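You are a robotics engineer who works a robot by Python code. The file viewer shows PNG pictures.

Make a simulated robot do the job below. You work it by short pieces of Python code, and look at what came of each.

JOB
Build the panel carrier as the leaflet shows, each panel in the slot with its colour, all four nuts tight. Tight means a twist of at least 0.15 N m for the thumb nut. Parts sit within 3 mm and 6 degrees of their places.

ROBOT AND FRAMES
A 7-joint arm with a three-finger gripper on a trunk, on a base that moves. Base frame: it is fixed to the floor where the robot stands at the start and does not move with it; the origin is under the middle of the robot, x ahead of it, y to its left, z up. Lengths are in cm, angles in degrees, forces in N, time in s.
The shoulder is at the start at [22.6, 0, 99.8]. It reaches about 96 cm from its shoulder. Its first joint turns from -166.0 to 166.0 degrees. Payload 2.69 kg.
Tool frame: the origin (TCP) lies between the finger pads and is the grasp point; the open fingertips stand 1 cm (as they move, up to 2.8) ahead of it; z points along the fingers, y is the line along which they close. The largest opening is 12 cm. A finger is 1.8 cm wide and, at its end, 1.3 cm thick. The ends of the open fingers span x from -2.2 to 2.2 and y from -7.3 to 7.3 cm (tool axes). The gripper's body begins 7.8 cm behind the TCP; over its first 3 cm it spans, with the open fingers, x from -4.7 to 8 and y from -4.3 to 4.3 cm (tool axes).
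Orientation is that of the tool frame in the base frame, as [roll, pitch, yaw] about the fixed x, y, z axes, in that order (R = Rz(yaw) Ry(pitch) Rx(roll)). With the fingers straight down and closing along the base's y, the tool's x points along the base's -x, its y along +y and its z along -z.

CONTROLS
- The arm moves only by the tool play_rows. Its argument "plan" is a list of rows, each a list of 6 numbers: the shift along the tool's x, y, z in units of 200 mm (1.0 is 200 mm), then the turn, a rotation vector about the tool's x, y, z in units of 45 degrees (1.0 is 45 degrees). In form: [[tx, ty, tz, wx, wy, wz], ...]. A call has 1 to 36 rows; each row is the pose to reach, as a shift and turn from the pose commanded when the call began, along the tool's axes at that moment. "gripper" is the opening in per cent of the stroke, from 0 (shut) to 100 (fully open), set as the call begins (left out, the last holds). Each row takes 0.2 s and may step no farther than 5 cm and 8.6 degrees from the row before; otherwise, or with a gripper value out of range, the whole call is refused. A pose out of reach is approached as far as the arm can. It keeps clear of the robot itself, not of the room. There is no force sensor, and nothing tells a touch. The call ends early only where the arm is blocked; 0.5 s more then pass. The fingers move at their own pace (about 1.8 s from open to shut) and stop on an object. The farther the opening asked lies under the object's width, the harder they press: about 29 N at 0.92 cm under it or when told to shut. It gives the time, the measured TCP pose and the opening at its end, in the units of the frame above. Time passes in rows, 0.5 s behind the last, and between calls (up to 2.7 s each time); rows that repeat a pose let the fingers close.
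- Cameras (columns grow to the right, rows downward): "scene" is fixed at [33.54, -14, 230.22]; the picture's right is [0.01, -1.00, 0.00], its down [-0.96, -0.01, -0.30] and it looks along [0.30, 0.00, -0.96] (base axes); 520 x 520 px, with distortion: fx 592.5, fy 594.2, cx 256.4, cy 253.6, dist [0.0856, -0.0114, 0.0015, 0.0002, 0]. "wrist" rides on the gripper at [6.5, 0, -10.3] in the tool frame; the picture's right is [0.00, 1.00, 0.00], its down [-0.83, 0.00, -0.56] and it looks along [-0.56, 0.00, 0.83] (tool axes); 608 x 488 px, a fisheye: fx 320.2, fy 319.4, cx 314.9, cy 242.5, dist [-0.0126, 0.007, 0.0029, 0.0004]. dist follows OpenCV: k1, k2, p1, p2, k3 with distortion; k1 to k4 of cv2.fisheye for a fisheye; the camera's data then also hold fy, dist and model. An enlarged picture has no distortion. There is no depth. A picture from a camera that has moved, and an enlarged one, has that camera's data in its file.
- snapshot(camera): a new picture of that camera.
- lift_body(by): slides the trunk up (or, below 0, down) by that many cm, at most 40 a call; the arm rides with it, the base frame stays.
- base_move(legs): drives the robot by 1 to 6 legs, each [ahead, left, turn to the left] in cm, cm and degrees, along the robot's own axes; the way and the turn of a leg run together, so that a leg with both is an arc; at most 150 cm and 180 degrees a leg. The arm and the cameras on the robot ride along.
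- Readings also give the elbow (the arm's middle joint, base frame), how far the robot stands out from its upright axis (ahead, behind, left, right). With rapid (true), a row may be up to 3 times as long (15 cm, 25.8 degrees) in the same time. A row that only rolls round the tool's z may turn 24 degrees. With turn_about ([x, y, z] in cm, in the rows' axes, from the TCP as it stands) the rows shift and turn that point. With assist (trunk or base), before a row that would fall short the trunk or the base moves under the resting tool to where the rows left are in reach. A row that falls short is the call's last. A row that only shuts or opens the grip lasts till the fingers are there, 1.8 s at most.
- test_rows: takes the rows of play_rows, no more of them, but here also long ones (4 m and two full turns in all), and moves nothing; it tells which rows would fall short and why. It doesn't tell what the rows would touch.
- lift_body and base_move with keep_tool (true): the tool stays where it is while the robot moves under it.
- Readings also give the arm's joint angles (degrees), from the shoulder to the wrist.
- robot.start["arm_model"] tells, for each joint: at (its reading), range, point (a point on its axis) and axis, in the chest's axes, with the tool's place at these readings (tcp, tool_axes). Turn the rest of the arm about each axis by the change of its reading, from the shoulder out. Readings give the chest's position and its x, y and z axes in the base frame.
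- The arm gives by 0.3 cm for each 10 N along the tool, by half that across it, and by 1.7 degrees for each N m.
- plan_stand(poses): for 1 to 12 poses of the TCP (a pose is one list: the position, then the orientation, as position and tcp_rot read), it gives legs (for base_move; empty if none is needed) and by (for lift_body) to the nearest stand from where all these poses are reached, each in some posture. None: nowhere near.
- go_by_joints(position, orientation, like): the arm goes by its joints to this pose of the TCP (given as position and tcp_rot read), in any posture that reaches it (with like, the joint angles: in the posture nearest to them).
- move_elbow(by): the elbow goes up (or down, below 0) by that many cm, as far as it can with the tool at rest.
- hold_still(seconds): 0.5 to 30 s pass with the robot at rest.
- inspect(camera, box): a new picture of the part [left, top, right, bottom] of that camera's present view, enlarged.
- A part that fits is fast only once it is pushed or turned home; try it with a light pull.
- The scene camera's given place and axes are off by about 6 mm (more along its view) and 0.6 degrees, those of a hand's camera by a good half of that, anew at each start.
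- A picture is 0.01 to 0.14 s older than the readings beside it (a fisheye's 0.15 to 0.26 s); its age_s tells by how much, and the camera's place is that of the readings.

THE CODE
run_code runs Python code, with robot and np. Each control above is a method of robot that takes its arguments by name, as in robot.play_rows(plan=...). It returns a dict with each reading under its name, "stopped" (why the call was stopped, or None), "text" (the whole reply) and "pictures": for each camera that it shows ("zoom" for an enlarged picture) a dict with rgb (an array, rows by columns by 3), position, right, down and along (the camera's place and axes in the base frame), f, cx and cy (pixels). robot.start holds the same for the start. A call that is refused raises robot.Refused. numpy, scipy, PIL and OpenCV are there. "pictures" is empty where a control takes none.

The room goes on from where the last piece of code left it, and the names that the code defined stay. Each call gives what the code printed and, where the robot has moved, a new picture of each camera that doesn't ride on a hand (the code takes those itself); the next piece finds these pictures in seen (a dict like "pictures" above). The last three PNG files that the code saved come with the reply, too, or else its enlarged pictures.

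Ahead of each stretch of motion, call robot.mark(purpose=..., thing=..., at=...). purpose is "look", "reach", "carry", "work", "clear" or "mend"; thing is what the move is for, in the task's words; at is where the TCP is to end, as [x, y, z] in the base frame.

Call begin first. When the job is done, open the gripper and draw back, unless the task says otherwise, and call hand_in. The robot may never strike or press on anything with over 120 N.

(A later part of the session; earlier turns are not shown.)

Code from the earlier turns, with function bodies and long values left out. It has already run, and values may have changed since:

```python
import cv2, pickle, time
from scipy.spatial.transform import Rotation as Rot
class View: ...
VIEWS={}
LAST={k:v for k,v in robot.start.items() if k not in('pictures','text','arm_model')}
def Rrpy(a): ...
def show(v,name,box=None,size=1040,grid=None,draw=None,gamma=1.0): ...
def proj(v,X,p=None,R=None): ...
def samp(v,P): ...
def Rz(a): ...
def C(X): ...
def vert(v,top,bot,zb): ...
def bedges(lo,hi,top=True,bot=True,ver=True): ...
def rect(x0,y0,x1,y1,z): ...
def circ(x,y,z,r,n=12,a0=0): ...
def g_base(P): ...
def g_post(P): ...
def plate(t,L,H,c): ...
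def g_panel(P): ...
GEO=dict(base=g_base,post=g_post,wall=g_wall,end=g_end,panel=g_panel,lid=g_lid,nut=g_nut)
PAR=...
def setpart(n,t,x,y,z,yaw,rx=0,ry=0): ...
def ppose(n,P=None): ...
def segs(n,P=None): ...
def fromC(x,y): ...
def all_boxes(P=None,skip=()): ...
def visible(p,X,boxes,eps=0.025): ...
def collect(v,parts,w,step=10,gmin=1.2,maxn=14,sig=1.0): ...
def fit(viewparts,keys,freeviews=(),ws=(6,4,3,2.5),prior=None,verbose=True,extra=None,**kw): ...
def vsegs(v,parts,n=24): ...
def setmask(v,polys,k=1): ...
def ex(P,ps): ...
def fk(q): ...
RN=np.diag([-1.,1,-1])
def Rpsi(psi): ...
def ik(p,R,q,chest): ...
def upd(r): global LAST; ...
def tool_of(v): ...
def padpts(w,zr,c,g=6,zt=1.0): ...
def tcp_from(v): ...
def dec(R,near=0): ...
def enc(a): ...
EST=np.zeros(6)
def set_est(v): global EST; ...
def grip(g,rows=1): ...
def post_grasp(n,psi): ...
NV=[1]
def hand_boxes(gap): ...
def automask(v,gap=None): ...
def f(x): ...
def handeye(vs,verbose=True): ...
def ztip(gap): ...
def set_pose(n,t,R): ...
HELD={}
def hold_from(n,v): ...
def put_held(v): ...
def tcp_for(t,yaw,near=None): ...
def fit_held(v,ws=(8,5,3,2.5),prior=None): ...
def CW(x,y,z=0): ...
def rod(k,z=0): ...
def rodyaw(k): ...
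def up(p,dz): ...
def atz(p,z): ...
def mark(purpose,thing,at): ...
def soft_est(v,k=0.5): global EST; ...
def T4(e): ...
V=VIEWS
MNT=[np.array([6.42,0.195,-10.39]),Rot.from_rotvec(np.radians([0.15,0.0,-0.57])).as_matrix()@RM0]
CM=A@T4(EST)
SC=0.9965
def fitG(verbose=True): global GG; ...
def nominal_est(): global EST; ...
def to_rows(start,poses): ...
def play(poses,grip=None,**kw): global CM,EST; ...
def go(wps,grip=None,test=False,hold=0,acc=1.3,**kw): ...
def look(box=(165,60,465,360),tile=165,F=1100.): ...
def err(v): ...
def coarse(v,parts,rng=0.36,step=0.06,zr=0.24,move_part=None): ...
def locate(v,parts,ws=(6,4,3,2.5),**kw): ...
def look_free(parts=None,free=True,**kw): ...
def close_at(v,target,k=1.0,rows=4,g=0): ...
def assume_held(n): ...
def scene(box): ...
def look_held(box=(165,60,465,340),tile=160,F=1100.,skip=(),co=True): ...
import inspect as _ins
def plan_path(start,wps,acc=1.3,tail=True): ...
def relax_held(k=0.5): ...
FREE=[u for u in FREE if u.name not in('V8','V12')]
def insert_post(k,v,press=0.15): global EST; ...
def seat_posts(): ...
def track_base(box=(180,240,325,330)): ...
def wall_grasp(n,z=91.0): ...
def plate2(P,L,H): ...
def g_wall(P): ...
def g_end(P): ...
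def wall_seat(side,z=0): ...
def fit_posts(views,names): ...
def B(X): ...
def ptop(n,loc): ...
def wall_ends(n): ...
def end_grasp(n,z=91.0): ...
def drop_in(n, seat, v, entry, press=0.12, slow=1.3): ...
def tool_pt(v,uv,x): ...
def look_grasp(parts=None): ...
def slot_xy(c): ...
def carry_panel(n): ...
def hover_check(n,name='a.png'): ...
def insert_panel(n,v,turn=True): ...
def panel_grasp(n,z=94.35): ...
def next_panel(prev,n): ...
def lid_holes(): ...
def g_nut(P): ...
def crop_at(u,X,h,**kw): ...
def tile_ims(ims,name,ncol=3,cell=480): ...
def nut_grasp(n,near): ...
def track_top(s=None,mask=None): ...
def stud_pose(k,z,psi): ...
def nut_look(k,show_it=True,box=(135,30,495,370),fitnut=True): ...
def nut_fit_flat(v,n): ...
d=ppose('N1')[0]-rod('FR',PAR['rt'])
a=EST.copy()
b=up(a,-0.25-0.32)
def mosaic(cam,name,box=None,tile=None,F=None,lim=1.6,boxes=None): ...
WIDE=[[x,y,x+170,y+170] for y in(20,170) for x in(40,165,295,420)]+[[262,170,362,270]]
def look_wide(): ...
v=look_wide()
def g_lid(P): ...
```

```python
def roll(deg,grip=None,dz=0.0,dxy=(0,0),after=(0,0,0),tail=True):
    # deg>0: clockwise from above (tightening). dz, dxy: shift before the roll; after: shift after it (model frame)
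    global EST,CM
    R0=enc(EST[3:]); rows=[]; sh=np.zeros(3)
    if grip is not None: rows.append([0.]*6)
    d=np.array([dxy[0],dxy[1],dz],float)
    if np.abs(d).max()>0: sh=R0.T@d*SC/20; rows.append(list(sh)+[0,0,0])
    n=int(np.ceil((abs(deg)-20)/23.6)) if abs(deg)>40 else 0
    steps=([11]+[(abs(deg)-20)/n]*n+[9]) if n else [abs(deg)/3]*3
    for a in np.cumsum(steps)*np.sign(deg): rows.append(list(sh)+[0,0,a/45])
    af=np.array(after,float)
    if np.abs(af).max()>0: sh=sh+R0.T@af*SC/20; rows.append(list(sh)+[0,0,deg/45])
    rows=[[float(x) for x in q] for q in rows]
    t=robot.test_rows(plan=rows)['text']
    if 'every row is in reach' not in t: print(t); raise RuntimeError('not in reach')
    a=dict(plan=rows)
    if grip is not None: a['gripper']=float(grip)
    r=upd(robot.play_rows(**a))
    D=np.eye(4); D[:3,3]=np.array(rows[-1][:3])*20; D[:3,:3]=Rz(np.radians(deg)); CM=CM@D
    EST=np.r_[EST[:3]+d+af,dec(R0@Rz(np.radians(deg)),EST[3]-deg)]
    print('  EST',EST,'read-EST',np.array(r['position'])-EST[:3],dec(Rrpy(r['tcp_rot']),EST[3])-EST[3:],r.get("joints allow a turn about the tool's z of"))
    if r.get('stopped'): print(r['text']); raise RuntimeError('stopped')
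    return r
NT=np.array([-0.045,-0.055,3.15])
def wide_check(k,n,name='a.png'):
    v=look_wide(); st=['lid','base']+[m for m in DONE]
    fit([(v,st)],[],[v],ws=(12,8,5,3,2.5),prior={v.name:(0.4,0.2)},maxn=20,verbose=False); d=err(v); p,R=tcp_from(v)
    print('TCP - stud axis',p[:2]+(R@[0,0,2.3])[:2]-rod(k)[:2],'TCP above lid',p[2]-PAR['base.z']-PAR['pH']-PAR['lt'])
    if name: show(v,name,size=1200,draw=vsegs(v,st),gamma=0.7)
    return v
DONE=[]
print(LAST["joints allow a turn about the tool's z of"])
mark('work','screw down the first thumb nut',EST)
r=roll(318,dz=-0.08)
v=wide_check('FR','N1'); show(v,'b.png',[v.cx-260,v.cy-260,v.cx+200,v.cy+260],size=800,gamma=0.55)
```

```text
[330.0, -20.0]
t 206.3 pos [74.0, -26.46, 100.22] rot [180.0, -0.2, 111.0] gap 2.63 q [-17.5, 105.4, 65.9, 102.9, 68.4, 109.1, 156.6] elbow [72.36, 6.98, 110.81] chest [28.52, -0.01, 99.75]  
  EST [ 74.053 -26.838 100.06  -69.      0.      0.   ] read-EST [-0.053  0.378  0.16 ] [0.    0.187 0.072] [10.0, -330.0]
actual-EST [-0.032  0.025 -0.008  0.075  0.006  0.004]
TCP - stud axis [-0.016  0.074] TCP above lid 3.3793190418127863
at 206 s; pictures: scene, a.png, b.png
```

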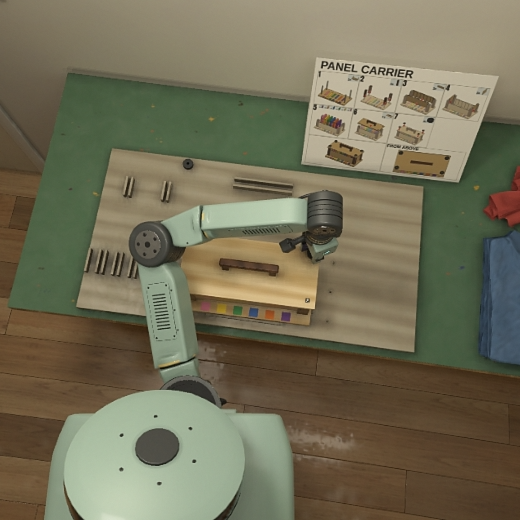

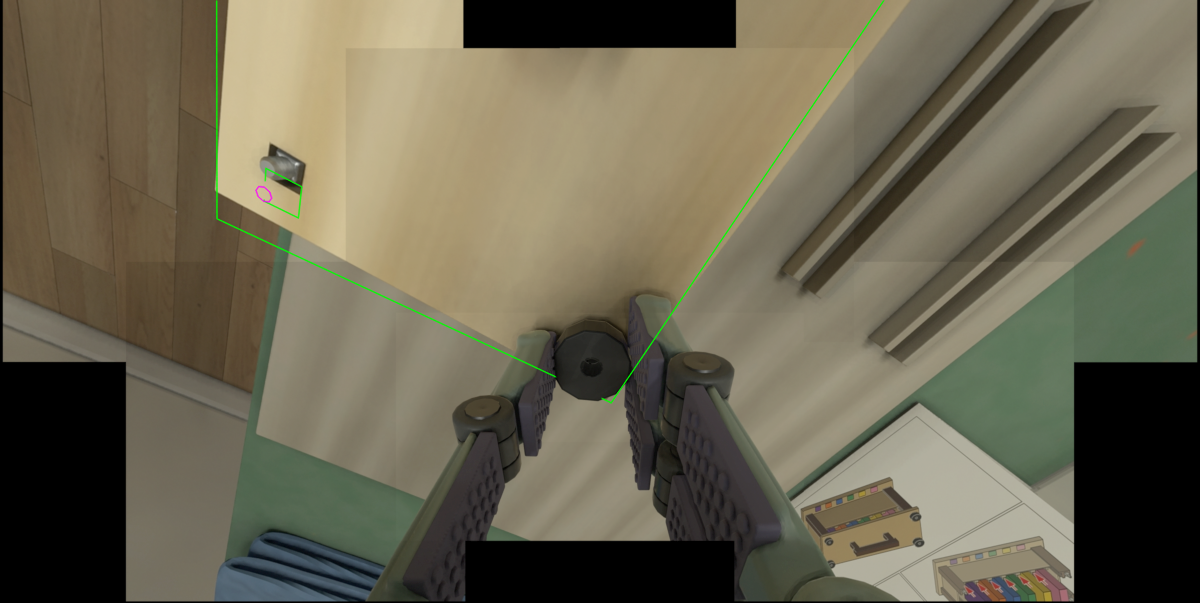

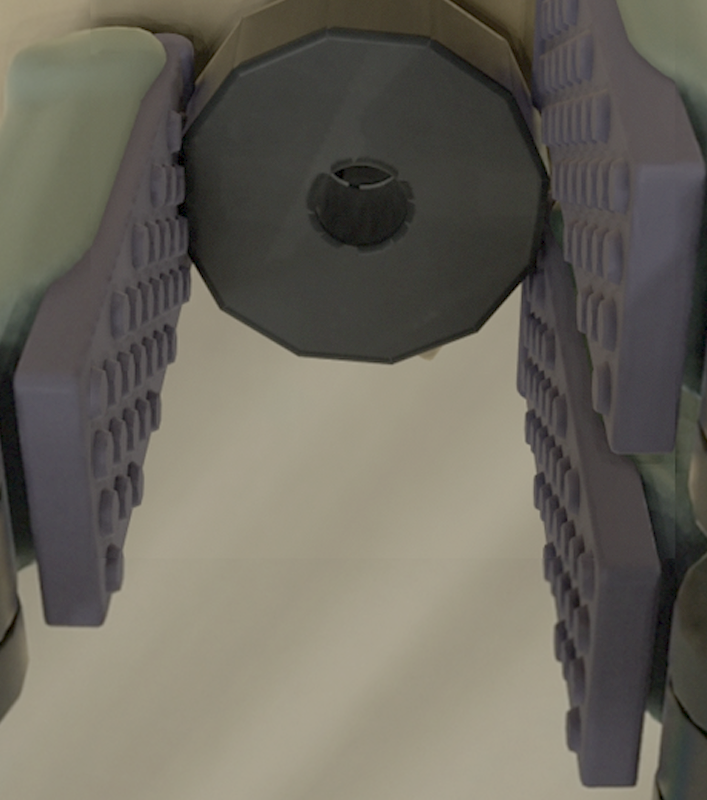

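```python
def edge_score(v,parts,poses):
    boxes=all_boxes(); H,W=v.rgb.shape[:2]
    im=cv2.GaussianBlur(v.rgb.astype(np.float32),(0,0),3.0); gx=cv2.Sobel(im,cv2.CV_32F,1,0)/8; gy=cv2.Sobel(im,cv2.CV_32F,0,1)/8
    S=np.concatenate([segs(n) for n in parts]); t=(np.arange(8)+.5)/8; X=(S[:,0,None]+t[None,:,None]*(S[:,1]-S[:,0])[:,None]).reshape(-1,3); Dv=np.repeat(S[:,1]-S[:,0],8,0); L=np.linalg.norm(Dv,axis=1)
    ok=visible(v.p,X,boxes); X,Dv,L=X[ok],Dv[ok]/L[ok,None],L[ok]; out=[]
    for p,R in poses:
        u=proj(v,X,p,R); d=proj(v,X+0.01*Dv,p,R)-u; d/=np.linalg.norm(d,axis=1,keepdims=True)+1e-9
        ok=(((X-p)@R)[:,2]>3)&(u[:,0]>5)&(u[:,1]>5)&(u[:,0]<W-5)&(u[:,1]<H-5); ui=u[ok].astype(int); d=d[ok]; m=~v.mask[ui[:,1],ui[:,0]]&(v.rgb[ui[:,1],ui[:,0]].max(1)>0)
        gq=np.linalg.norm(-gx[ui[:,1],ui[:,0]]*d[:,1,None]+gy[ui[:,1],ui[:,0]]*d[:,0,None],axis=1); w=L[ok]*m
        out.append((np.minimum(gq,3)*w).sum()/max(w.sum(),1e-6))
    return np.array(out)
def wide_fit(v,k,name='a.png',rng=(-8,8)):
    st=['lid','base']+list(DONE); ds=np.arange(rng[0],rng[1],0.2); poses=[]
    for d in ds: e=v.est.copy(); e[3]+=d; R=enc(e[3:]); poses.append((e[:3]+R@MNT[0],R@MNT[1]))
    sc=edge_score(v,['lid'],poses); v.p,v.R=poses[sc.argmax()]
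    data=fit([(v,st)],[],[v],ws=(16,10,6,3,2.5),prior={v.name:(0.4,0.25)},maxn=20,verbose=False); p,R=tcp_from(v)
    h=p[2]-PAR['base.z']-PAR['pH']-PAR['lt']
    print('pts',sum(len(d['ts']) for d in data),'actual-EST',np.r_[p,dec(R,v.est[3])]-v.est,'TCP - stud axis',p[:2]+(R@[0,0,2.3])[:2]-rod(k)[:2],'TCP above lid %.3f'%h)
    if name: show(v,name,size=1200,draw=vsegs(v,st),gamma=0.7)
    return h
def wide_check(k,name='a.png',**kw):
    v=look_wide(); v.h=wide_fit(v,k,name,**kw); return v
def nut_in_hand(v,n,yaws=np.arange(-15,15,1.5)):
    # top face height and turn of the nut in the tool frame, taking it to be on the tool's axis line in x
    put_held(v); p,R=tcp_from(v); best=None; y0=PAR[n+'.yaw']; t0=ppose(n)[0].copy()
    for dz in np.arange(-0.3,0.31,0.05):
        for dy in yaws:
            PAR[n+'.yaw']=y0+dy; PAR[n+'.z']=t0[2]+dz; S=segs(n)[:12]; t=np.array([.2,.4,.6,.8]); X=(S[:,0,None]+t[None,:,None]*(S[:,1]-S[:,0])[:,None]); u=proj(v,X); d=proj(v,S[:,1])-proj(v,S[:,0]); d/=np.linalg.norm(d,axis=1,keepdims=True); nr=np.c_[-d[:,1],d[:,0]][:,None]
            sc=np.minimum(np.linalg.norm(samp(v,u+2.5*nr)-samp(v,u-2.5*nr),axis=-1),30).mean()
            if best is None or sc>best[0]: best=(sc,dz,dy)
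    PAR[n+'.yaw']=y0+best[2]; PAR[n+'.z']=t0[2]+best[1]
    fit([(v,[n])],[n+'.'+q for q in('x','y','z','yaw')],[],ws=(4,3,2.5),prior=dict(x=.03,y=.1,z=.1,yaw=3),verbose=False)
    t,Rn=ppose(n); a=dec(RN@(R.T@Rn)@RN)[0]; print('nut in hand',R.T@(t-p),'turn mod 30: %.1f'%((a-15+15)%30-15)); return R.T@(t-p),a
h=wide_fit(V['V58'],'FR',None); HELD['t']=NT.copy(); nut_in_hand(V['V58'],'N1')
h=wide_fit(v,'FR'); nut_in_hand(v,'N1'); show(v,'b.png',[v.cx-260,v.cy-340,v.cx+200,v.cy+120],size=800,gamma=0.55,draw=[segs('N1')])
```

```text
pts 151 actual-EST [-0.015 -0.017  0.081 -0.072 -0.124  0.008] TCP - stud axis [0.    0.026] TCP above lid 3.549
nut in hand [-0.03  -0.052  3.114] turn mod 30: -1.7
pts 178 actual-EST [ 0.042 -0.028  0.147  3.502  0.315  0.011] TCP - stud axis [0.058 0.033] TCP above lid 3.534
nut in hand [-0.051 -0.065  3.21 ] turn mod 30: -5.3
at 206 s; pictures: a.png, b.png
```

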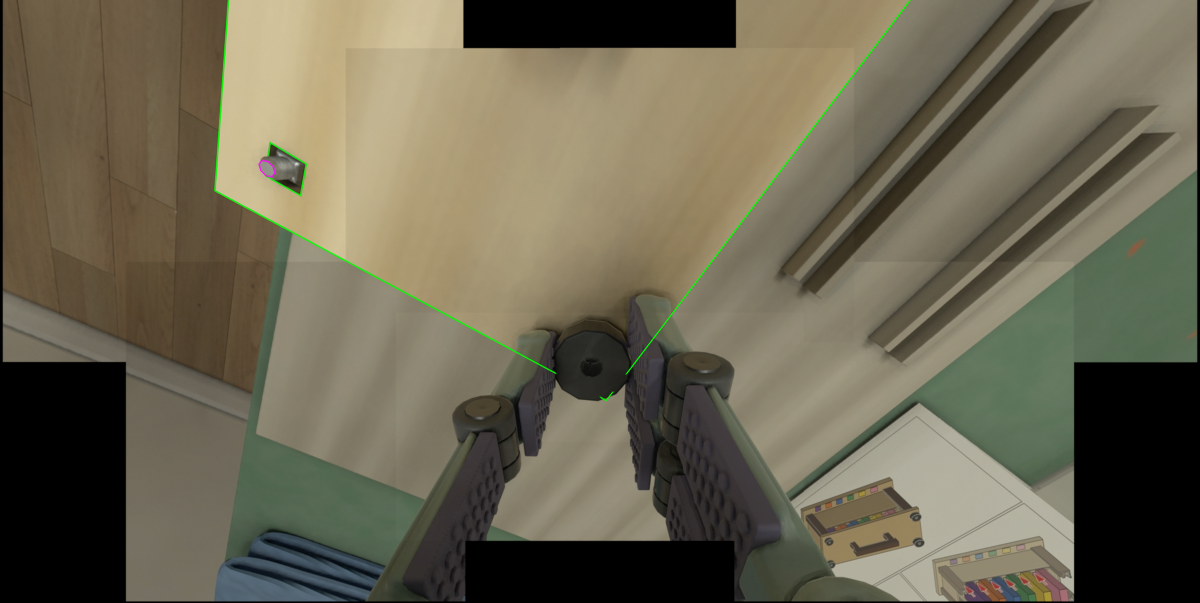

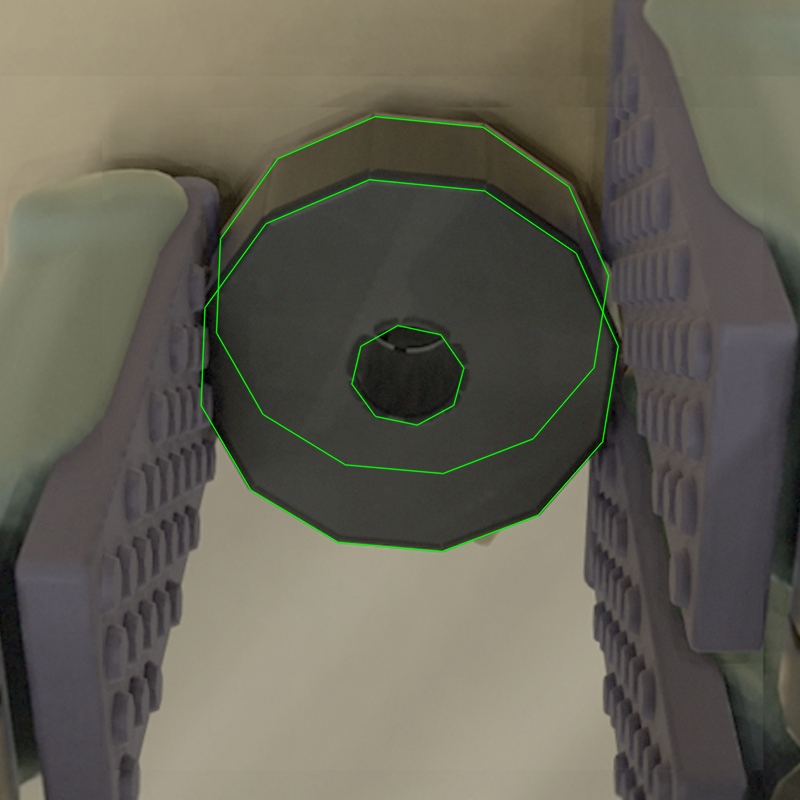

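```python
def nut_on_stud(v,k,n,z0=None,name='b.png'):
    # the nut stands on the stud: find its height over the lid and its turn, together with the camera's place
    zl=PAR['base.z']+PAR['pH']+PAR['lt']; c=rod(k); PAR[n+'.x'],PAR[n+'.y'],PAR[n+'.rx'],PAR[n+'.ry']=c[0],c[1],0,0; best=None
    S0_=None
    for z in np.arange(-0.2,0.7,0.03):
        for y in np.arange(0,30,1.5):
            PAR[n+'.yaw']=y; PAR[n+'.z']=zl+z; S=segs(n)[:12]; t=np.array([.2,.4,.6,.8]); X=(S[:,0,None]+t[None,:,None]*(S[:,1]-S[:,0])[:,None]); u=proj(v,X); d=proj(v,S[:,1])-proj(v,S[:,0]); d/=np.linalg.norm(d,axis=1,keepdims=True); nr=np.c_[-d[:,1],d[:,0]][:,None]
            sc=np.minimum(np.linalg.norm(samp(v,u+3*nr)-samp(v,u-3*nr),axis=-1),60).mean()
            if best is None or sc>best[0]: best=(sc,z,y)
    PAR[n+'.yaw']=best[2]; PAR[n+'.z']=zl+best[1]
    fit([(v,[n])],[n+'.'+q for q in('x','y','z','yaw')],[],ws=(5,4,3,2.5),prior=dict(x=.002,y=.002,z=.3,yaw=3),verbose=False)
    z1=PAR[n+'.z']-zl
    fit([(v,[n,'lid','base'])],[n+'.z',n+'.yaw'],[v],ws=(4,3,2.5),prior={'z':.3,'yaw':3,v.name:(0.1,0.1)},maxn=20,verbose=False)
    p,R=tcp_from(v); rel=(PAR[n+'.yaw']-dec(R,EST[3])[0]+165+15)%30-15
    print('nut above lid %.3f (first %.3f)'%(PAR[n+'.z']-zl,z1),'yaw mod 30 %.1f'%(PAR[n+'.yaw']%30),'off the flats for the commanded hand %.1f'%((PAR[n+'.yaw']-EST[3]+165+15)%30-15),'TCP over nut foot %.2f'%(p[2]-PAR[n+'.z']))
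    if name: show(v,name,[v.cx-300,v.cy-380,v.cx+260,v.cy+180],size=700,gamma=0.55,draw=vsegs(v,[n,'lid']))
    return PAR[n+'.z']-zl
r=roll(-294.7,grip=30)
v=wide_check('FR'); zz=nut_on_stud(v,'FR','N1')
```

```text
t 210.0 pos [74.03, -26.47, 100.14] rot [179.9, -0.1, 45.9] gap 3.63 q [-21.6, 114.8, 72.7, 103.2, 61.6, 99.6, -133.8] elbow [69.75, 8.63, 115.83] chest [28.56, -0.03, 99.71]  
  EST [ 74.053 -26.838 100.06  225.7     0.      0.   ] read-EST [-0.023  0.368  0.08 ] [ 0.2    0.002 -0.141] [310.0, -40.0]
pts 121 actual-EST [-0.073 -0.255 -0.204 -2.037  0.743 -0.056] TCP - stud axis [-0.055 -0.177] TCP above lid 3.183
nut above lid 0.505 (first 0.549) yaw mod 30 0.3 off the flats for the commanded hand -0.4 TCP over nut foot 2.71
at 210 s; pictures: scene, a.png, b.png
```

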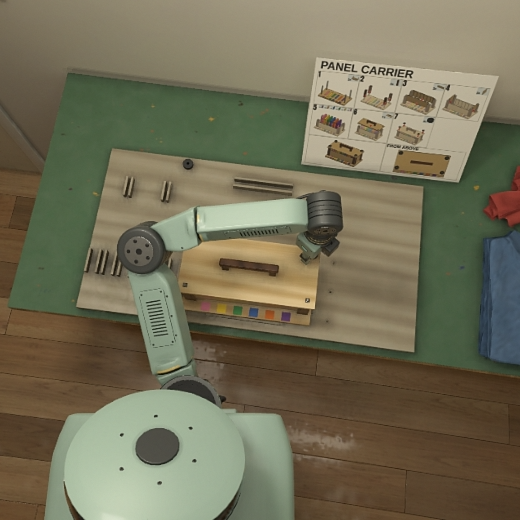

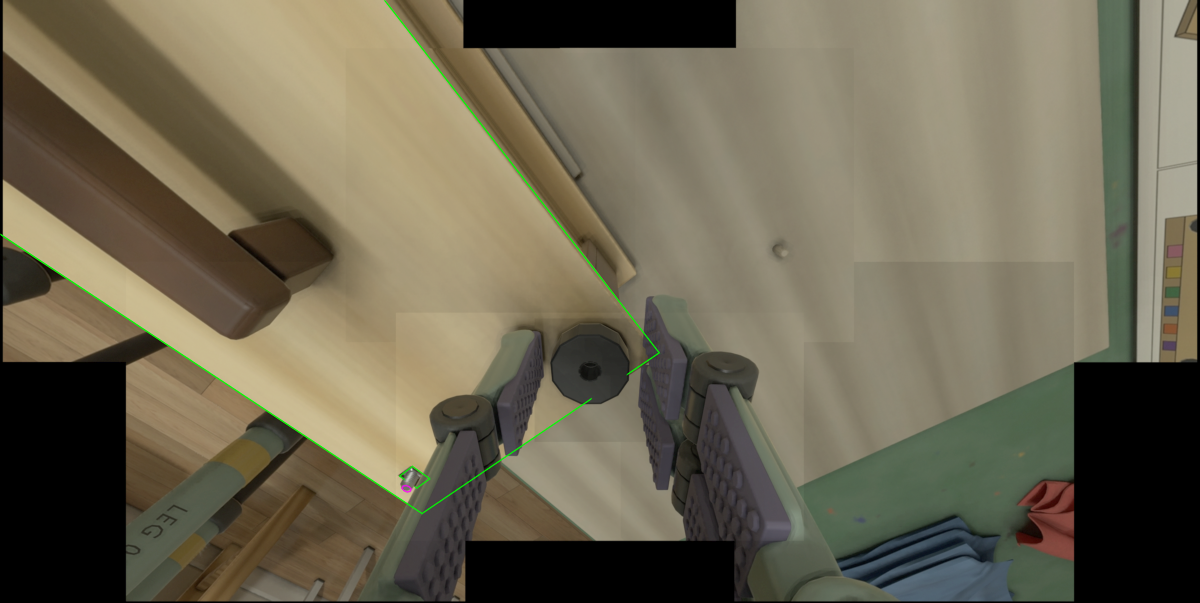

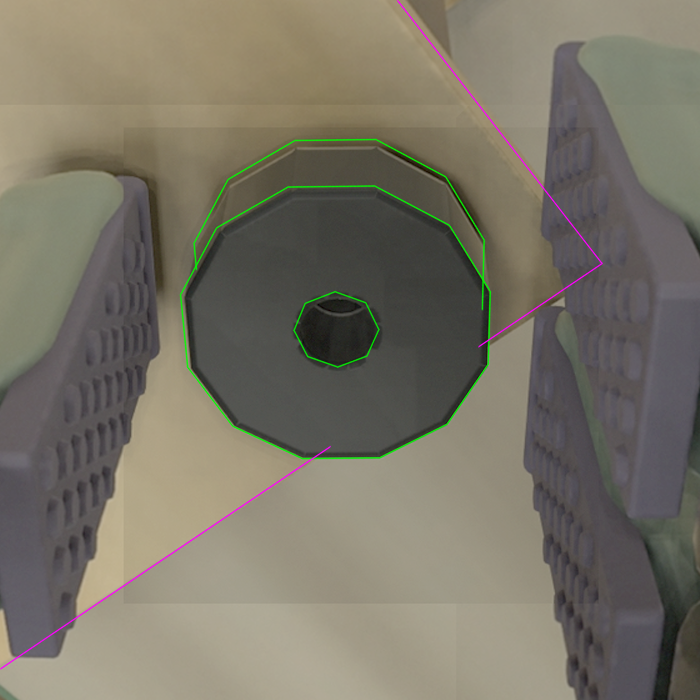

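```python
_gl=g_lid
def g_lid2(P):
    S,Bx=_gl(P); S=S+[[(a[0],a[1],0.03),(b[0],b[1],0.03)] for a,b in S[:24]]; return S,Bx
GEO['lid']=g_lid2
seat_posts()
def wide_fit(v,k,name='a.png',rng=(-8,8)):
    st=['lid','base']+list(DONE); ds=np.arange(rng[0],rng[1],0.15); poses=[]
    for d in ds: e=v.est.copy(); e[3]+=d; R=enc(e[3:]); poses.append((e[:3]+R@MNT[0],R@MNT[1]))
    sc=edge_score(v,['lid'],poses); v.p,v.R=poses[sc.argmax()]
    coarse(v,['lid','base'],rng=0.16,step=0.04,zr=0.24)
    data=fit([(v,st)],[],[v],ws=(8,5,3,2.5),prior={v.name:(0.3,0.25)},maxn=20,verbose=False); p,R=tcp_from(v)
    h=p[2]-PAR['base.z']-PAR['pH']-PAR['lt']
    print('pts',sum(len(d['ts']) for d in data),'actual-EST',np.r_[p,dec(R,v.est[3])]-v.est,'TCP - stud axis',p[:2]+(R@[0,0,2.3])[:2]-rod(k)[:2],'TCP above lid %.3f'%h)
    if name: show(v,name,size=1400,draw=vsegs(v,st),gamma=0.7)
    return h
wide_fit(v,'FR'); zz=nut_on_stud(v,'FR','N1')
```

```text
coarse [-0.04 -0.12 -0.08] 2.76 at0 2.19 97
pts 188 actual-EST [ 0.105 -0.122 -0.137 -1.087  0.032  0.257] TCP - stud axis [ 0.11  -0.073] TCP above lid 3.250
nut above lid 0.316 (first 0.323) yaw mod 30 1.1 off the flats for the commanded hand 0.4 TCP over nut foot 2.95
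at 210 s; pictures: a.png, b.png
```

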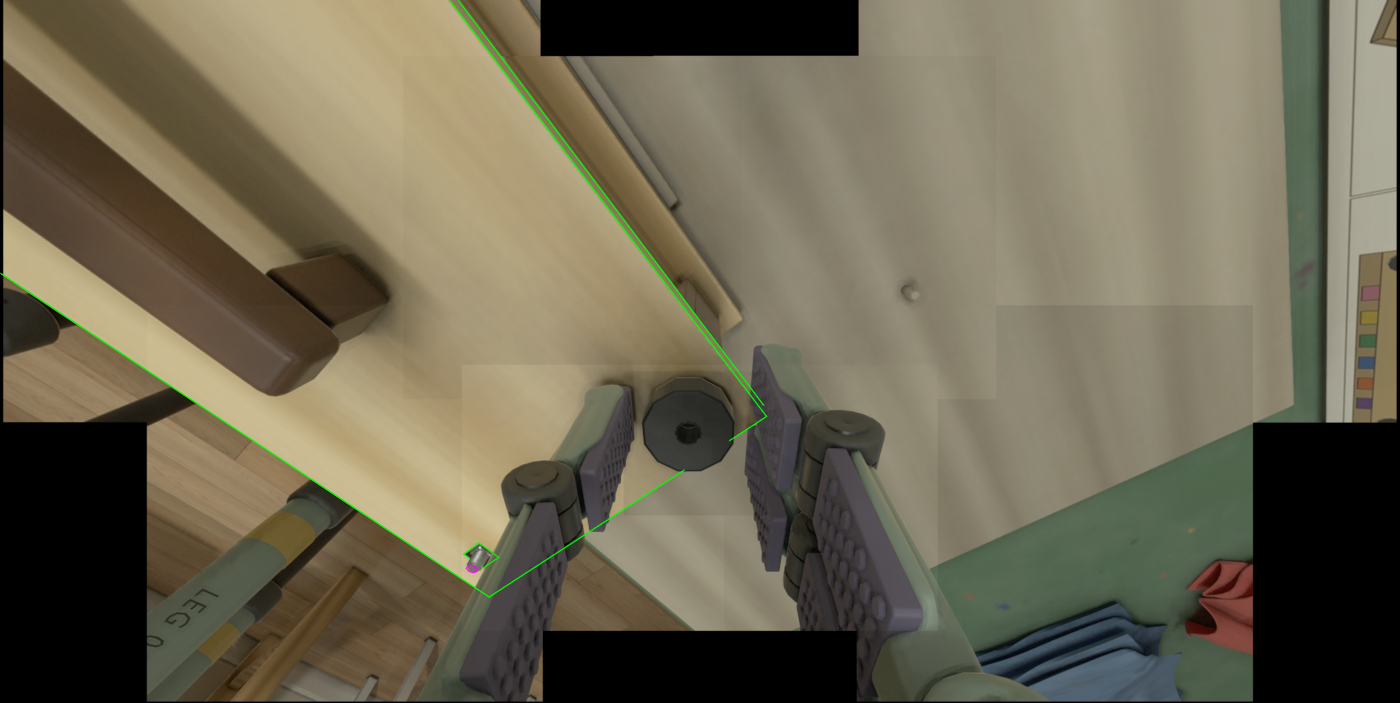

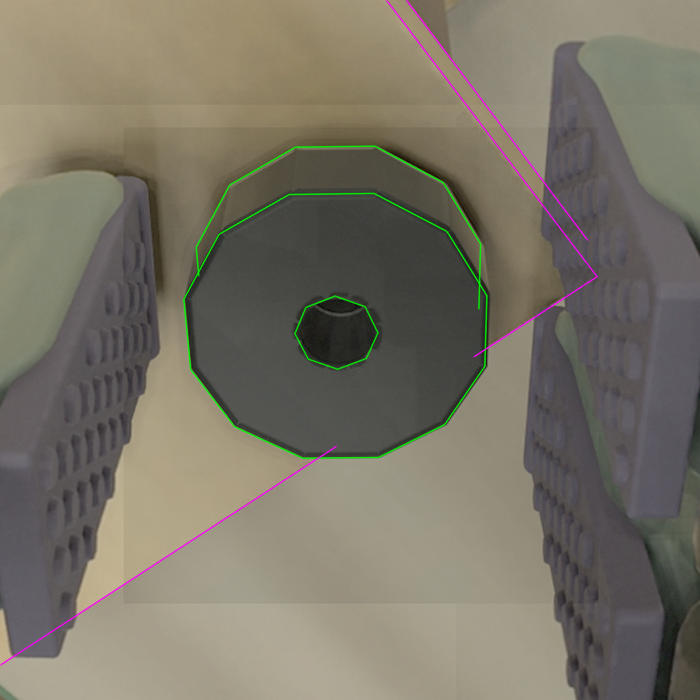

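```python
r=roll(300,grip=0)
v1=look_wide(); wide_fit(v1,'FR',None); HELD['t']=np.array([-0.04,-0.055,3.0]); nut_in_hand(v1,'N1')
r=roll(-300,grip=30)
v=wide_check('FR',None); zz=nut_on_stud(v,'FR','N1')
```

```text
t 214.0 pos [74.06, -26.48, 99.84] rot [-179.9, -0.2, 105.7] gap 2.64 q [-17.4, 104.6, 65.5, 103.2, 68.9, 109.6, 161.4] elbow [72.63, 7.12, 110.14] chest [28.63, -0.07, 99.82]  
  EST [ 74.053 -26.838 100.06  -74.3     0.      0.   ] read-EST [ 0.007  0.358 -0.22 ] [0.    0.165 0.15 ] [10.0, -340.0]
coarse [-0.04  0.   -0.08] 3.38 at0 1.98 90
pts 175 actual-EST [-0.038 -0.026 -0.111  4.285  0.267  0.092] TCP - stud axis [-0.026  0.033] TCP above lid 3.277
nut in hand [-0.036 -0.013  2.975] turn mod 30: 8.5
t 217.8 pos [74.12, -26.62, 100.03] rot [179.9, 0.1, 45.7] gap 3.54 q [-21.9, 115.6, 73.3, 103.2, 60.9, 98.7, -133.3] elbow [69.65, 8.6, 116.39] chest [28.63, -0.07, 99.82]  
  EST [ 74.053 -26.838 100.06  225.7     0.      0.   ] read-EST [ 0.067  0.218 -0.03 ] [ 0.    -0.141 -0.002] [310.0, -40.0]
coarse [-0.04 -0.12 -0.08] 3.23 at0 2.02 97
pts 190 actual-EST [-0.011 -0.128 -0.166 -0.163 -0.028  0.162] TCP - stud axis [-0.002 -0.081] TCP above lid 3.222
nut above lid 0.242 (first 0.248) yaw mod 30 0.7 off the flats for the commanded hand -0.0 TCP over nut foot 2.99
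at 218 s; pictures: scene, b.png
```

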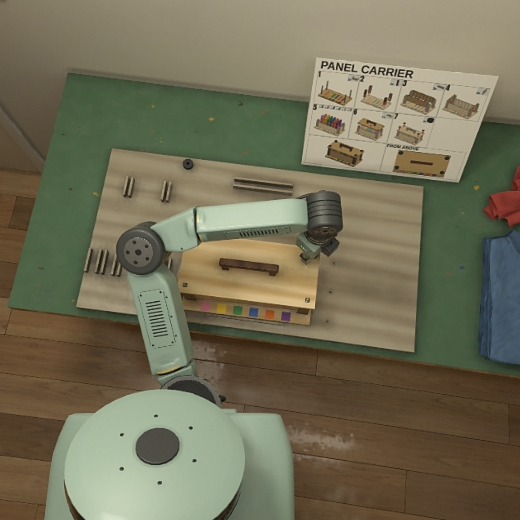

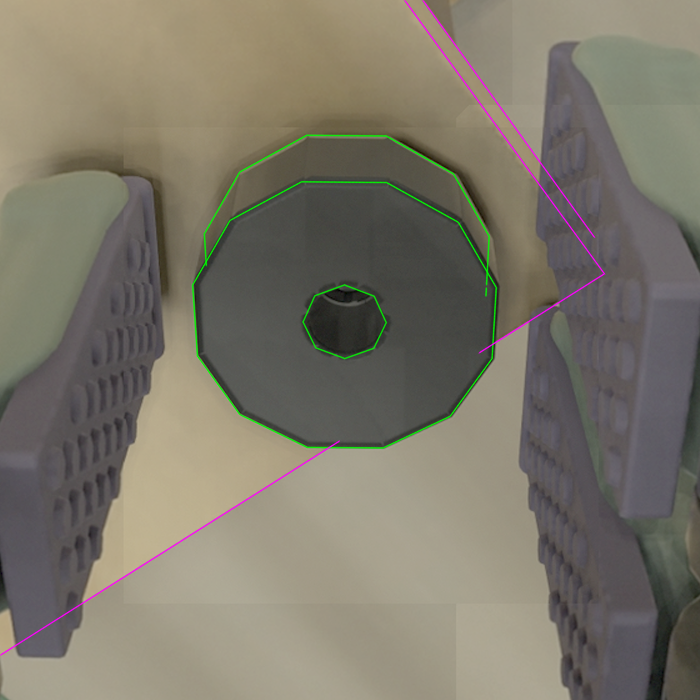

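```python
for i in range(2):
    r=roll(300,grip=17)
    r=roll(-300,grip=30)
    v=wide_check('FR',None); zz=nut_on_stud(v,'FR','N1')
    if zz<0.04: break
```

```text
t 222.1 pos [74.05, -26.52, 99.82] rot [-179.7, -0.2, 105.6] gap 2.63 q [-17.9, 105.6, 66.3, 103.1, 68.1, 108.5, 162.1] elbow [71.98, 7.63, 110.84] chest [28.64, -0.07, 99.77]  
  EST [ 74.053 -26.838 100.06  -74.3     0.      0.   ] read-EST [-0.003  0.318 -0.24 ] [-0.099  0.112  0.343] [10.0, -340.0]
t 226.4 pos [74.06, -26.49, 99.94] rot [-179.9, -0.1, 45.8] gap 3.57 q [-22.1, 116.2, 73.6, 103.3, 60.5, 98.3, -133.0] elbow [69.33, 8.75, 116.27] chest [28.63, -0.07, 99.84]  
  EST [ 74.053 -26.838 100.06  225.7     0.      0.   ] read-EST [ 0.007  0.348 -0.12 ] [0.1   0.141 0.002] [310.0, -40.0]
coarse [-0.04 -0.04 -0.08] 3.68 at0 3.23 96
pts 193 actual-EST [-0.04  -0.077 -0.131 -0.144  0.016  0.195] TCP - stud axis [-0.032 -0.028] TCP above lid 3.257
nut above lid 0.160 (first 0.166) yaw mod 30 3.0 off the flats for the commanded hand 2.3 TCP over nut foot 3.11
t 230.2 pos [73.97, -26.48, 99.91] rot [-179.7, -0.1, 105.6] gap 2.63 q [-18.1, 105.6, 66.6, 103.3, 68.2, 108.0, 162.2] elbow [71.99, 7.36, 110.96] chest [28.59, -0.11, 99.96]  
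  EST [ 74.053 -26.838 100.06  -74.3     0.      0.   ] read-EST [-0.083  0.358 -0.15 ] [-0.1    0.016  0.316] [10.0, -340.0]
t 233.9 pos [74.14, -26.47, 99.87] rot [179.9, 0.0, 45.9] gap 3.55 q [-21.7, 115.1, 72.8, 103.1, 61.3, 99.4, -133.7] elbow [69.81, 8.68, 116.13] chest [28.51, -0.1, 99.77]  
  EST [ 74.053 -26.838 100.06  225.7     0.      0.   ] read-EST [ 0.087  0.368 -0.19 ] [ 0.2   -0.07  -0.072] [310.0, -40.0]
coarse [-0.04 -0.04 -0.08] 3.6 at0 2.34 98
pts 194 actual-EST [-0.014 -0.089 -0.225 -1.262  0.105  0.334] TCP - stud axis [-0.012 -0.036] TCP above lid 3.163
nut above lid 0.060 (first 0.071) yaw mod 30 3.2 off the flats for the commanded hand 2.5 TCP over nut foot 3.12
at 234 s; pictures: scene, b.png
```

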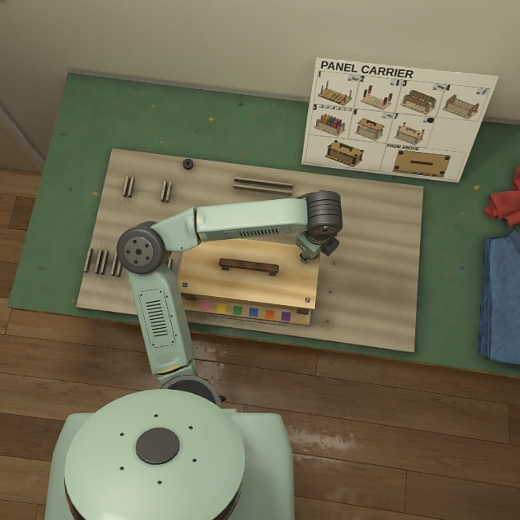

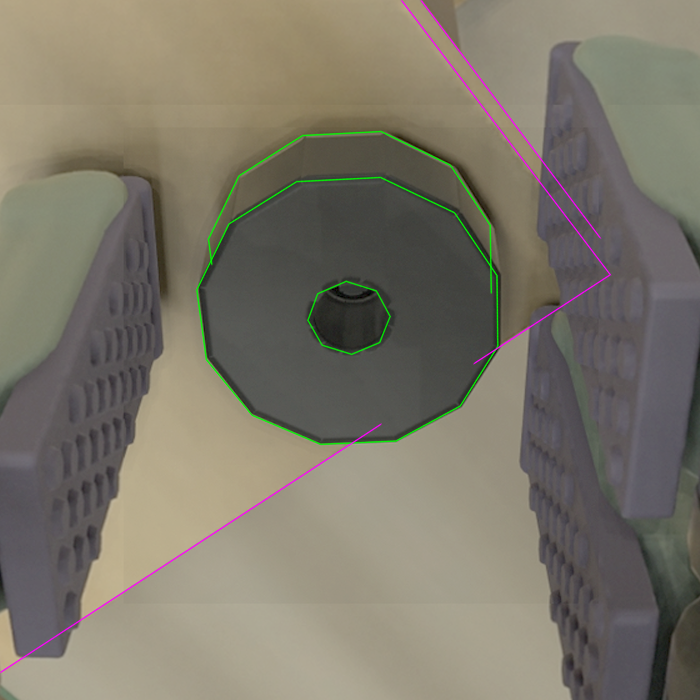

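```python
mark('work','thumb nut on the far right post',EST)
r=roll(300,grip=17); print(r['finger_gap'],r['tcp_rot'],r['joint angles'],r['time'])
v=wide_check('FR','a.png'); nut_on_stud(v,'FR','N1')
```

```text
t 237.8 pos [73.93, -26.46, 99.98] rot [-179.5, 0.0, 105.5] gap 2.64 q [-17.5, 104.7, 65.7, 103.1, 68.7, 109.3, 161.8] elbow [72.3, 7.17, 110.33] chest [28.5, -0.13, 99.8]  
  EST [ 74.053 -26.838 100.06  -74.3     0.      0.   ] read-EST [-0.123  0.378 -0.08 ] [-0.2   -0.134  0.482] [10.0, -340.0]
2.64 [-179.5, 0.0, 105.5] [-17.5, 104.7, 65.7, 103.1, 68.7, 109.3, 161.8] 237.8
coarse [ 0.   -0.04  0.  ] 3.42 at0 3.34 92
pts 177 actual-EST [-0.013 -0.1   -0.088  3.17   0.229  0.139] TCP - stud axis [-0.003 -0.043] TCP above lid 3.300
nut above lid 0.094 (first 0.095) yaw mod 30 19.5 off the flats for the commanded hand -11.2 TCP over nut foot 3.21
at 238 s; pictures: scene, a.png, b.png
```

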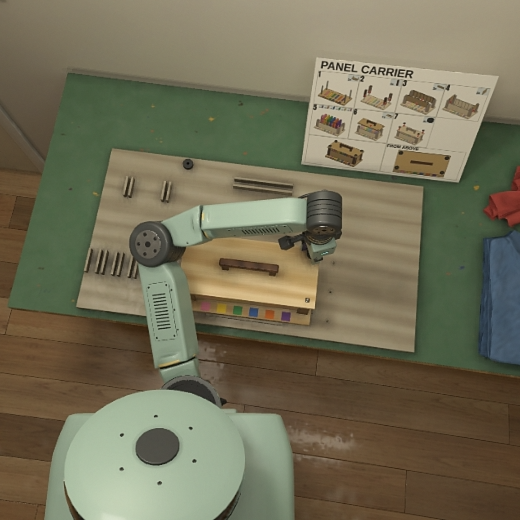

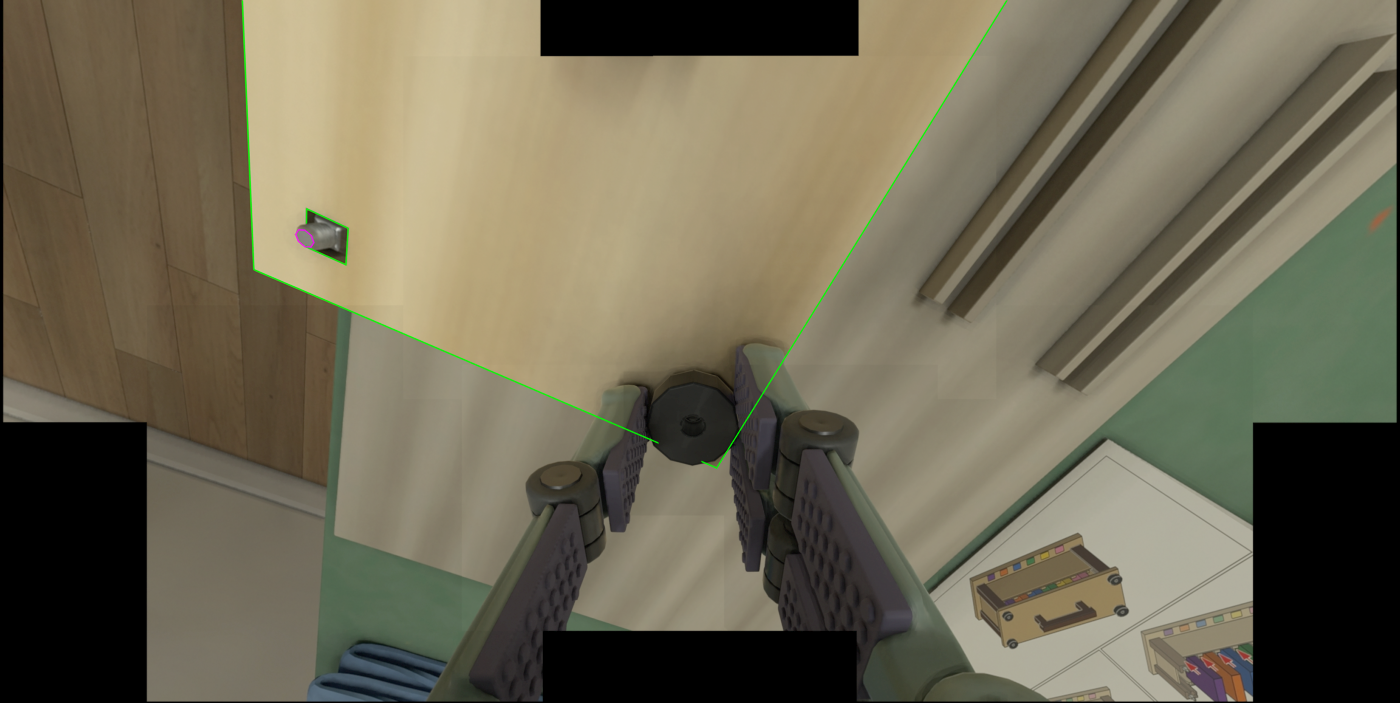

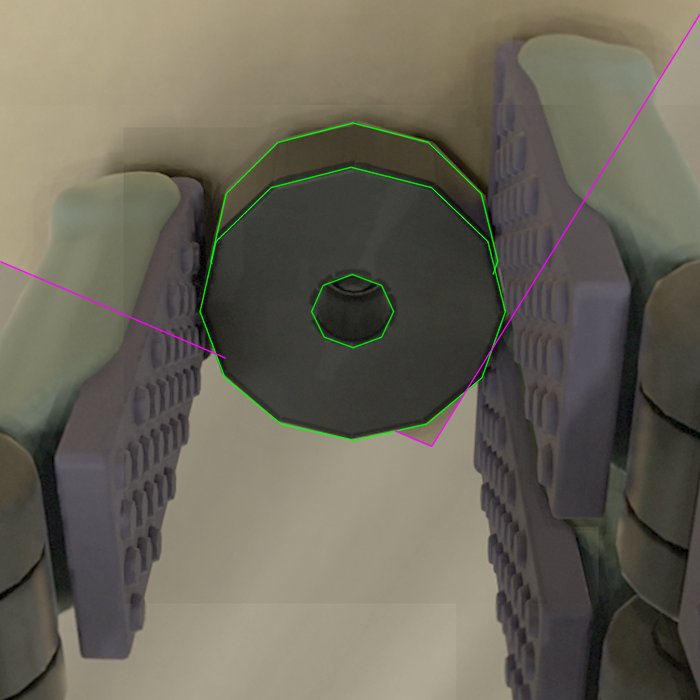

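```python
v=wide_check('FR',None); nut_on_stud(v,'FR','N1')
r=robot.snapshot(camera='wrist'); print(r['text'][:900])
show(v,'c.png',[v.cx-300,v.cy-380,v.cx+260,v.cy+180],size=900,gamma=0.5)
```

```text
coarse [ 0.   -0.04  0.  ] 3.48 at0 3.37 91
pts 177 actual-EST [-0.013 -0.1   -0.088  3.172  0.229  0.139] TCP - stud axis [-0.003 -0.042] TCP above lid 3.300
nut above lid 0.091 (first 0.084) yaw mod 30 18.8 off the flats for the commanded hand -11.9 TCP over nut foot 3.22
taken
at 238 s; pictures: b.png, c.png
```

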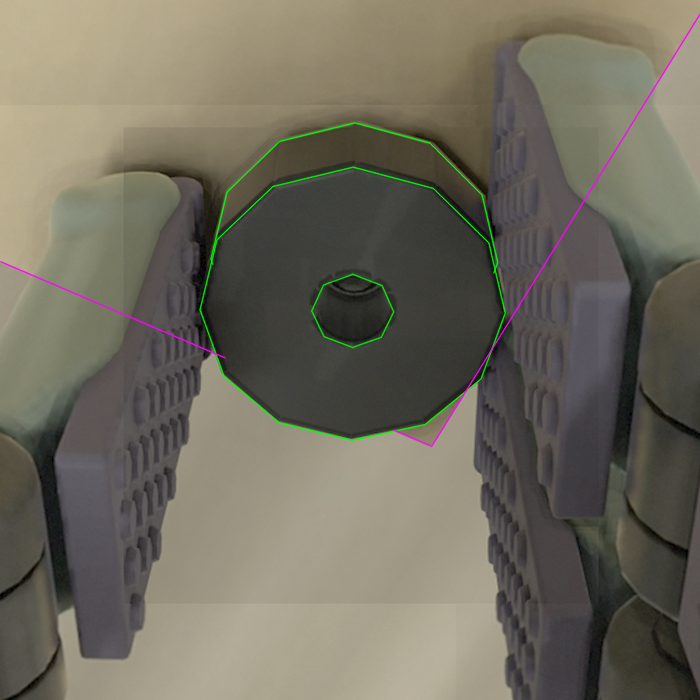

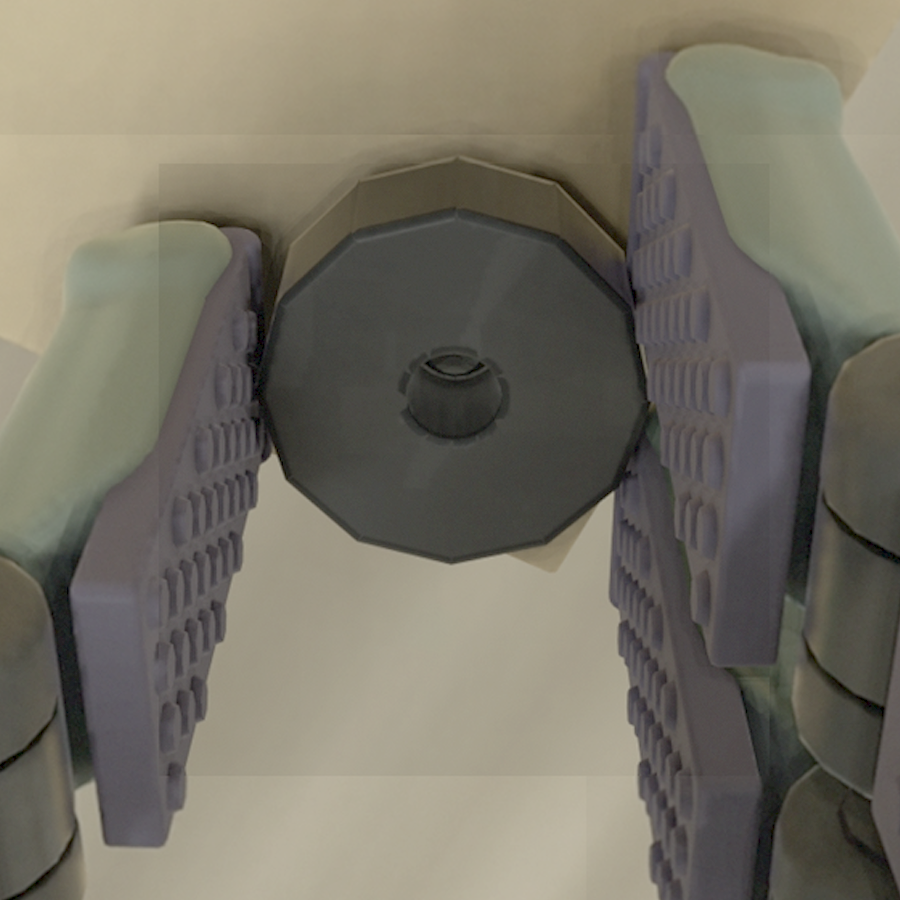

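```python
r=upd(robot.hold_still(seconds=0.5))
v=wide_check('FR',None); nut_on_stud(v,'FR','N1')
```

```text
t 238.3 pos [73.93, -26.45, 99.98] rot [-179.8, 0.0, 105.4] gap 2.64 q [-17.5, 104.7, 65.7, 103.1, 68.7, 109.3, 162.0] elbow [72.41, 7.05, 110.39] chest [28.5, -0.13, 99.8]  
coarse [0.   0.04 0.  ] 3.49 at0 3.41 89
pts 174 actual-EST [-0.024 -0.059 -0.084 -0.441  0.129  0.24 ] TCP - stud axis [-0.018 -0.005] TCP above lid 3.304
nut above lid 0.105 (first 0.100) yaw mod 30 17.6 off the flats for the commanded hand -13.1 TCP over nut foot 3.21
at 238 s; pictures: scene, b.png
```

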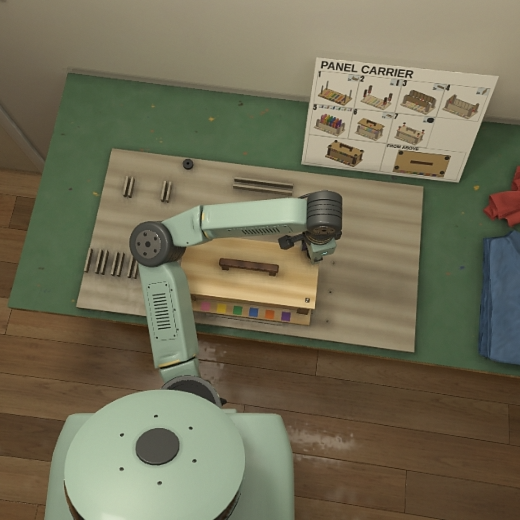

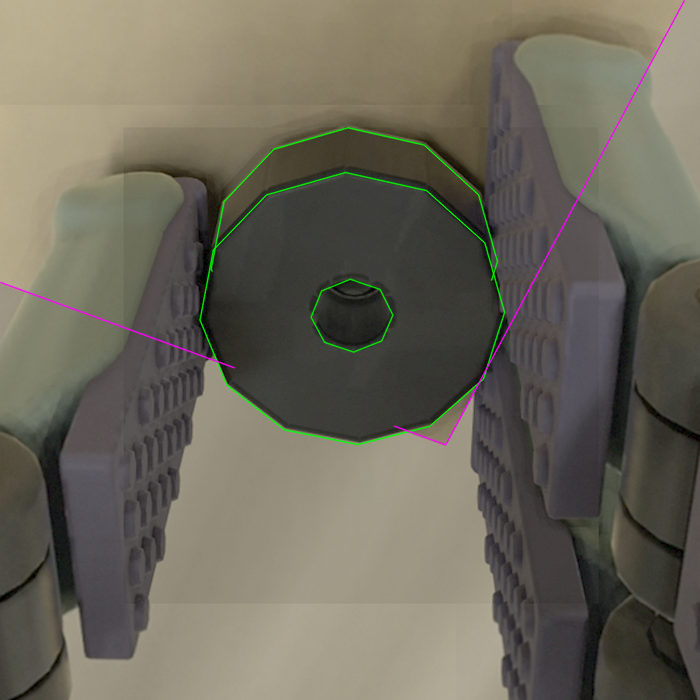

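```python
r=roll(8,grip=0); print(r['finger_gap'],r['tcp_rot'],r['joint angles'],r['time'])
v=wide_check('FR',None); nut_on_stud(v,'FR','N1',name='a.png')
r=upd(robot.hold_still(seconds=0.5))
v=wide_check('FR',None); nut_on_stud(v,'FR','N1')
```

```text
t 239.4 pos [74.02, -26.45, 99.96] rot [-179.7, -0.1, 98.1] gap 2.64 q [-18.5, 107.2, 67.3, 102.9, 66.8, 107.1, 170.4] elbow [71.67, 7.72, 111.78] chest [28.49, -0.06, 99.74]  
  EST [ 74.053 -26.838 100.06  -82.3     0.      0.   ] read-EST [-0.033  0.388 -0.1  ] [0.4   0.057 0.311] [0.0, -350.0]
2.64 [-179.7, -0.1, 98.1] [-18.5, 107.2, 67.3, 102.9, 66.8, 107.1, 170.4] 239.4
coarse [-0.04  0.   -0.08] 3.81 at0 2.29 89
pts 169 actual-EST [-0.034  0.003 -0.089  1.926 -0.14   0.069] TCP - stud axis [-0.021  0.046] TCP above lid 3.298
nut above lid 0.105 (first 0.087) yaw mod 30 17.9 off the flats for the commanded hand -4.8 TCP over nut foot 3.21
t 239.9 pos [74.02, -26.45, 99.96] rot [-179.8, -0.3, 97.8] gap 2.64 q [-18.5, 107.2, 67.3, 102.9, 66.8, 107.2, 170.6] elbow [71.87, 7.55, 111.34] chest [28.49, -0.06, 99.75]  
coarse [-0.04  0.04  0.  ] 3.72 at0 2.87 88
pts 171 actual-EST [-0.018 -0.005 -0.082  0.02   0.271  0.212] TCP - stud axis [-0.011  0.054] TCP above lid 3.306
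nut above lid 0.102 (first 0.091) yaw mod 30 17.9 off the flats for the commanded hand -4.8 TCP over nut foot 3.22
at 240 s; pictures: scene, a.png, b.png
```

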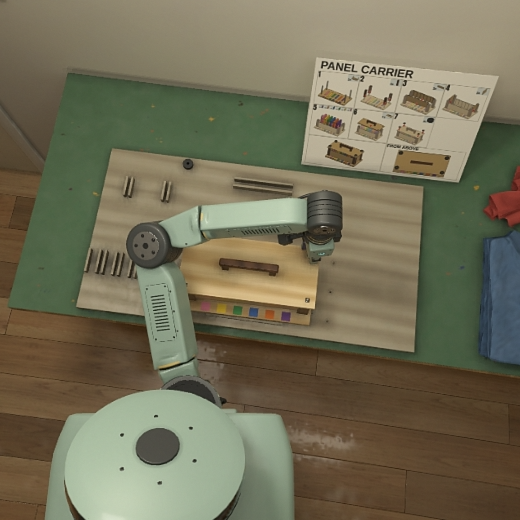

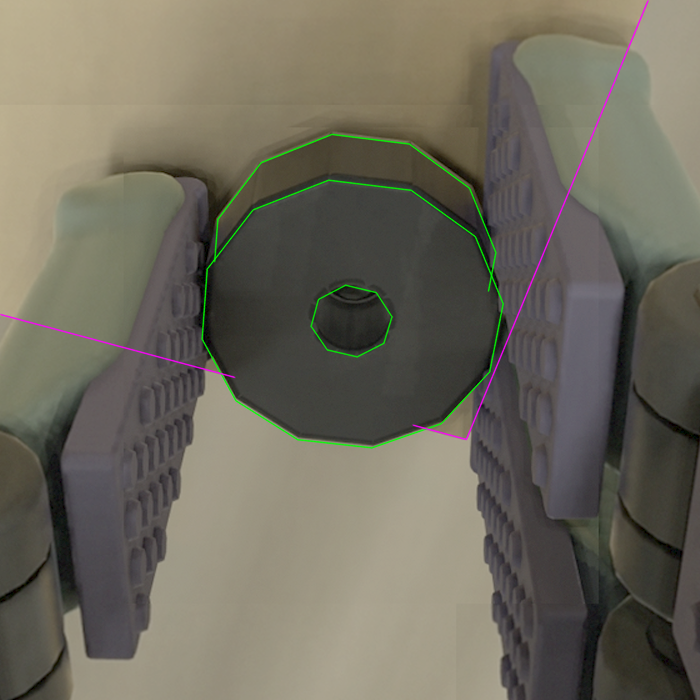

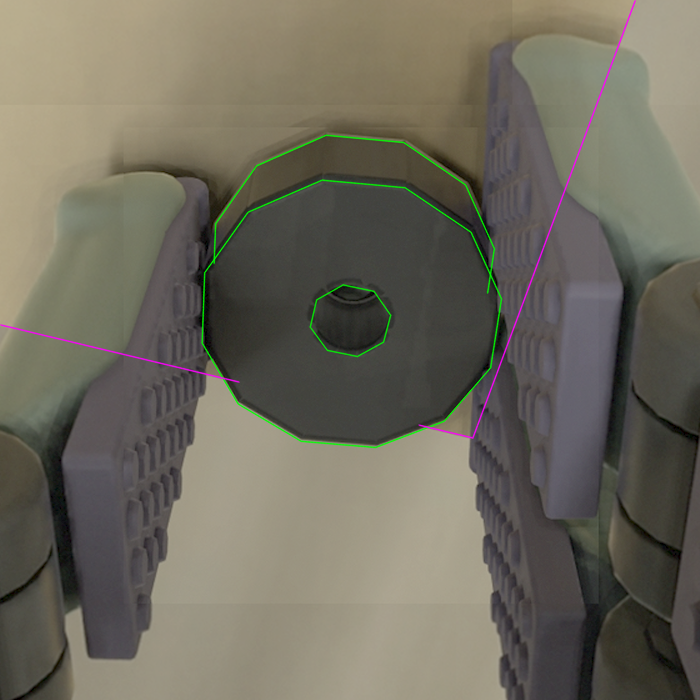

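```python
for n in ['N1','N2','N3','N4']: print(n,ppose(n)[0],PAR[n+'.yaw'])
for k in ['FR','NR','NL','FL']: print(k,rod(k,PAR['rt']))
print(len(FREE),[v.name for v in FREE][-6:])
s=scene([170,130,330,330]); show(s,'a.png',size=900,draw=vsegs(s,['lid','base','N2','N3','N4']))
```

```text
N1 [ 74.037 -26.887  96.774] 17.883748806701604
N2 [85.17   2.493 83.976] -1.0082415781565413
N3 [84.643 15.674 83.976] -1.3023457810476655
N4 [102.754   4.708  83.976] -4.999961667696327
FR [ 74.037 -26.886  97.44 ]
NR [ 63.096 -25.502  97.44 ]
NL [66.672  2.764 97.44 ]
FL [77.613  1.38  97.44 ]
21 ['V32', 'V35', 'V38', 'V41', 'V44', 'V47']
at 240 s; pictures: a.png
```

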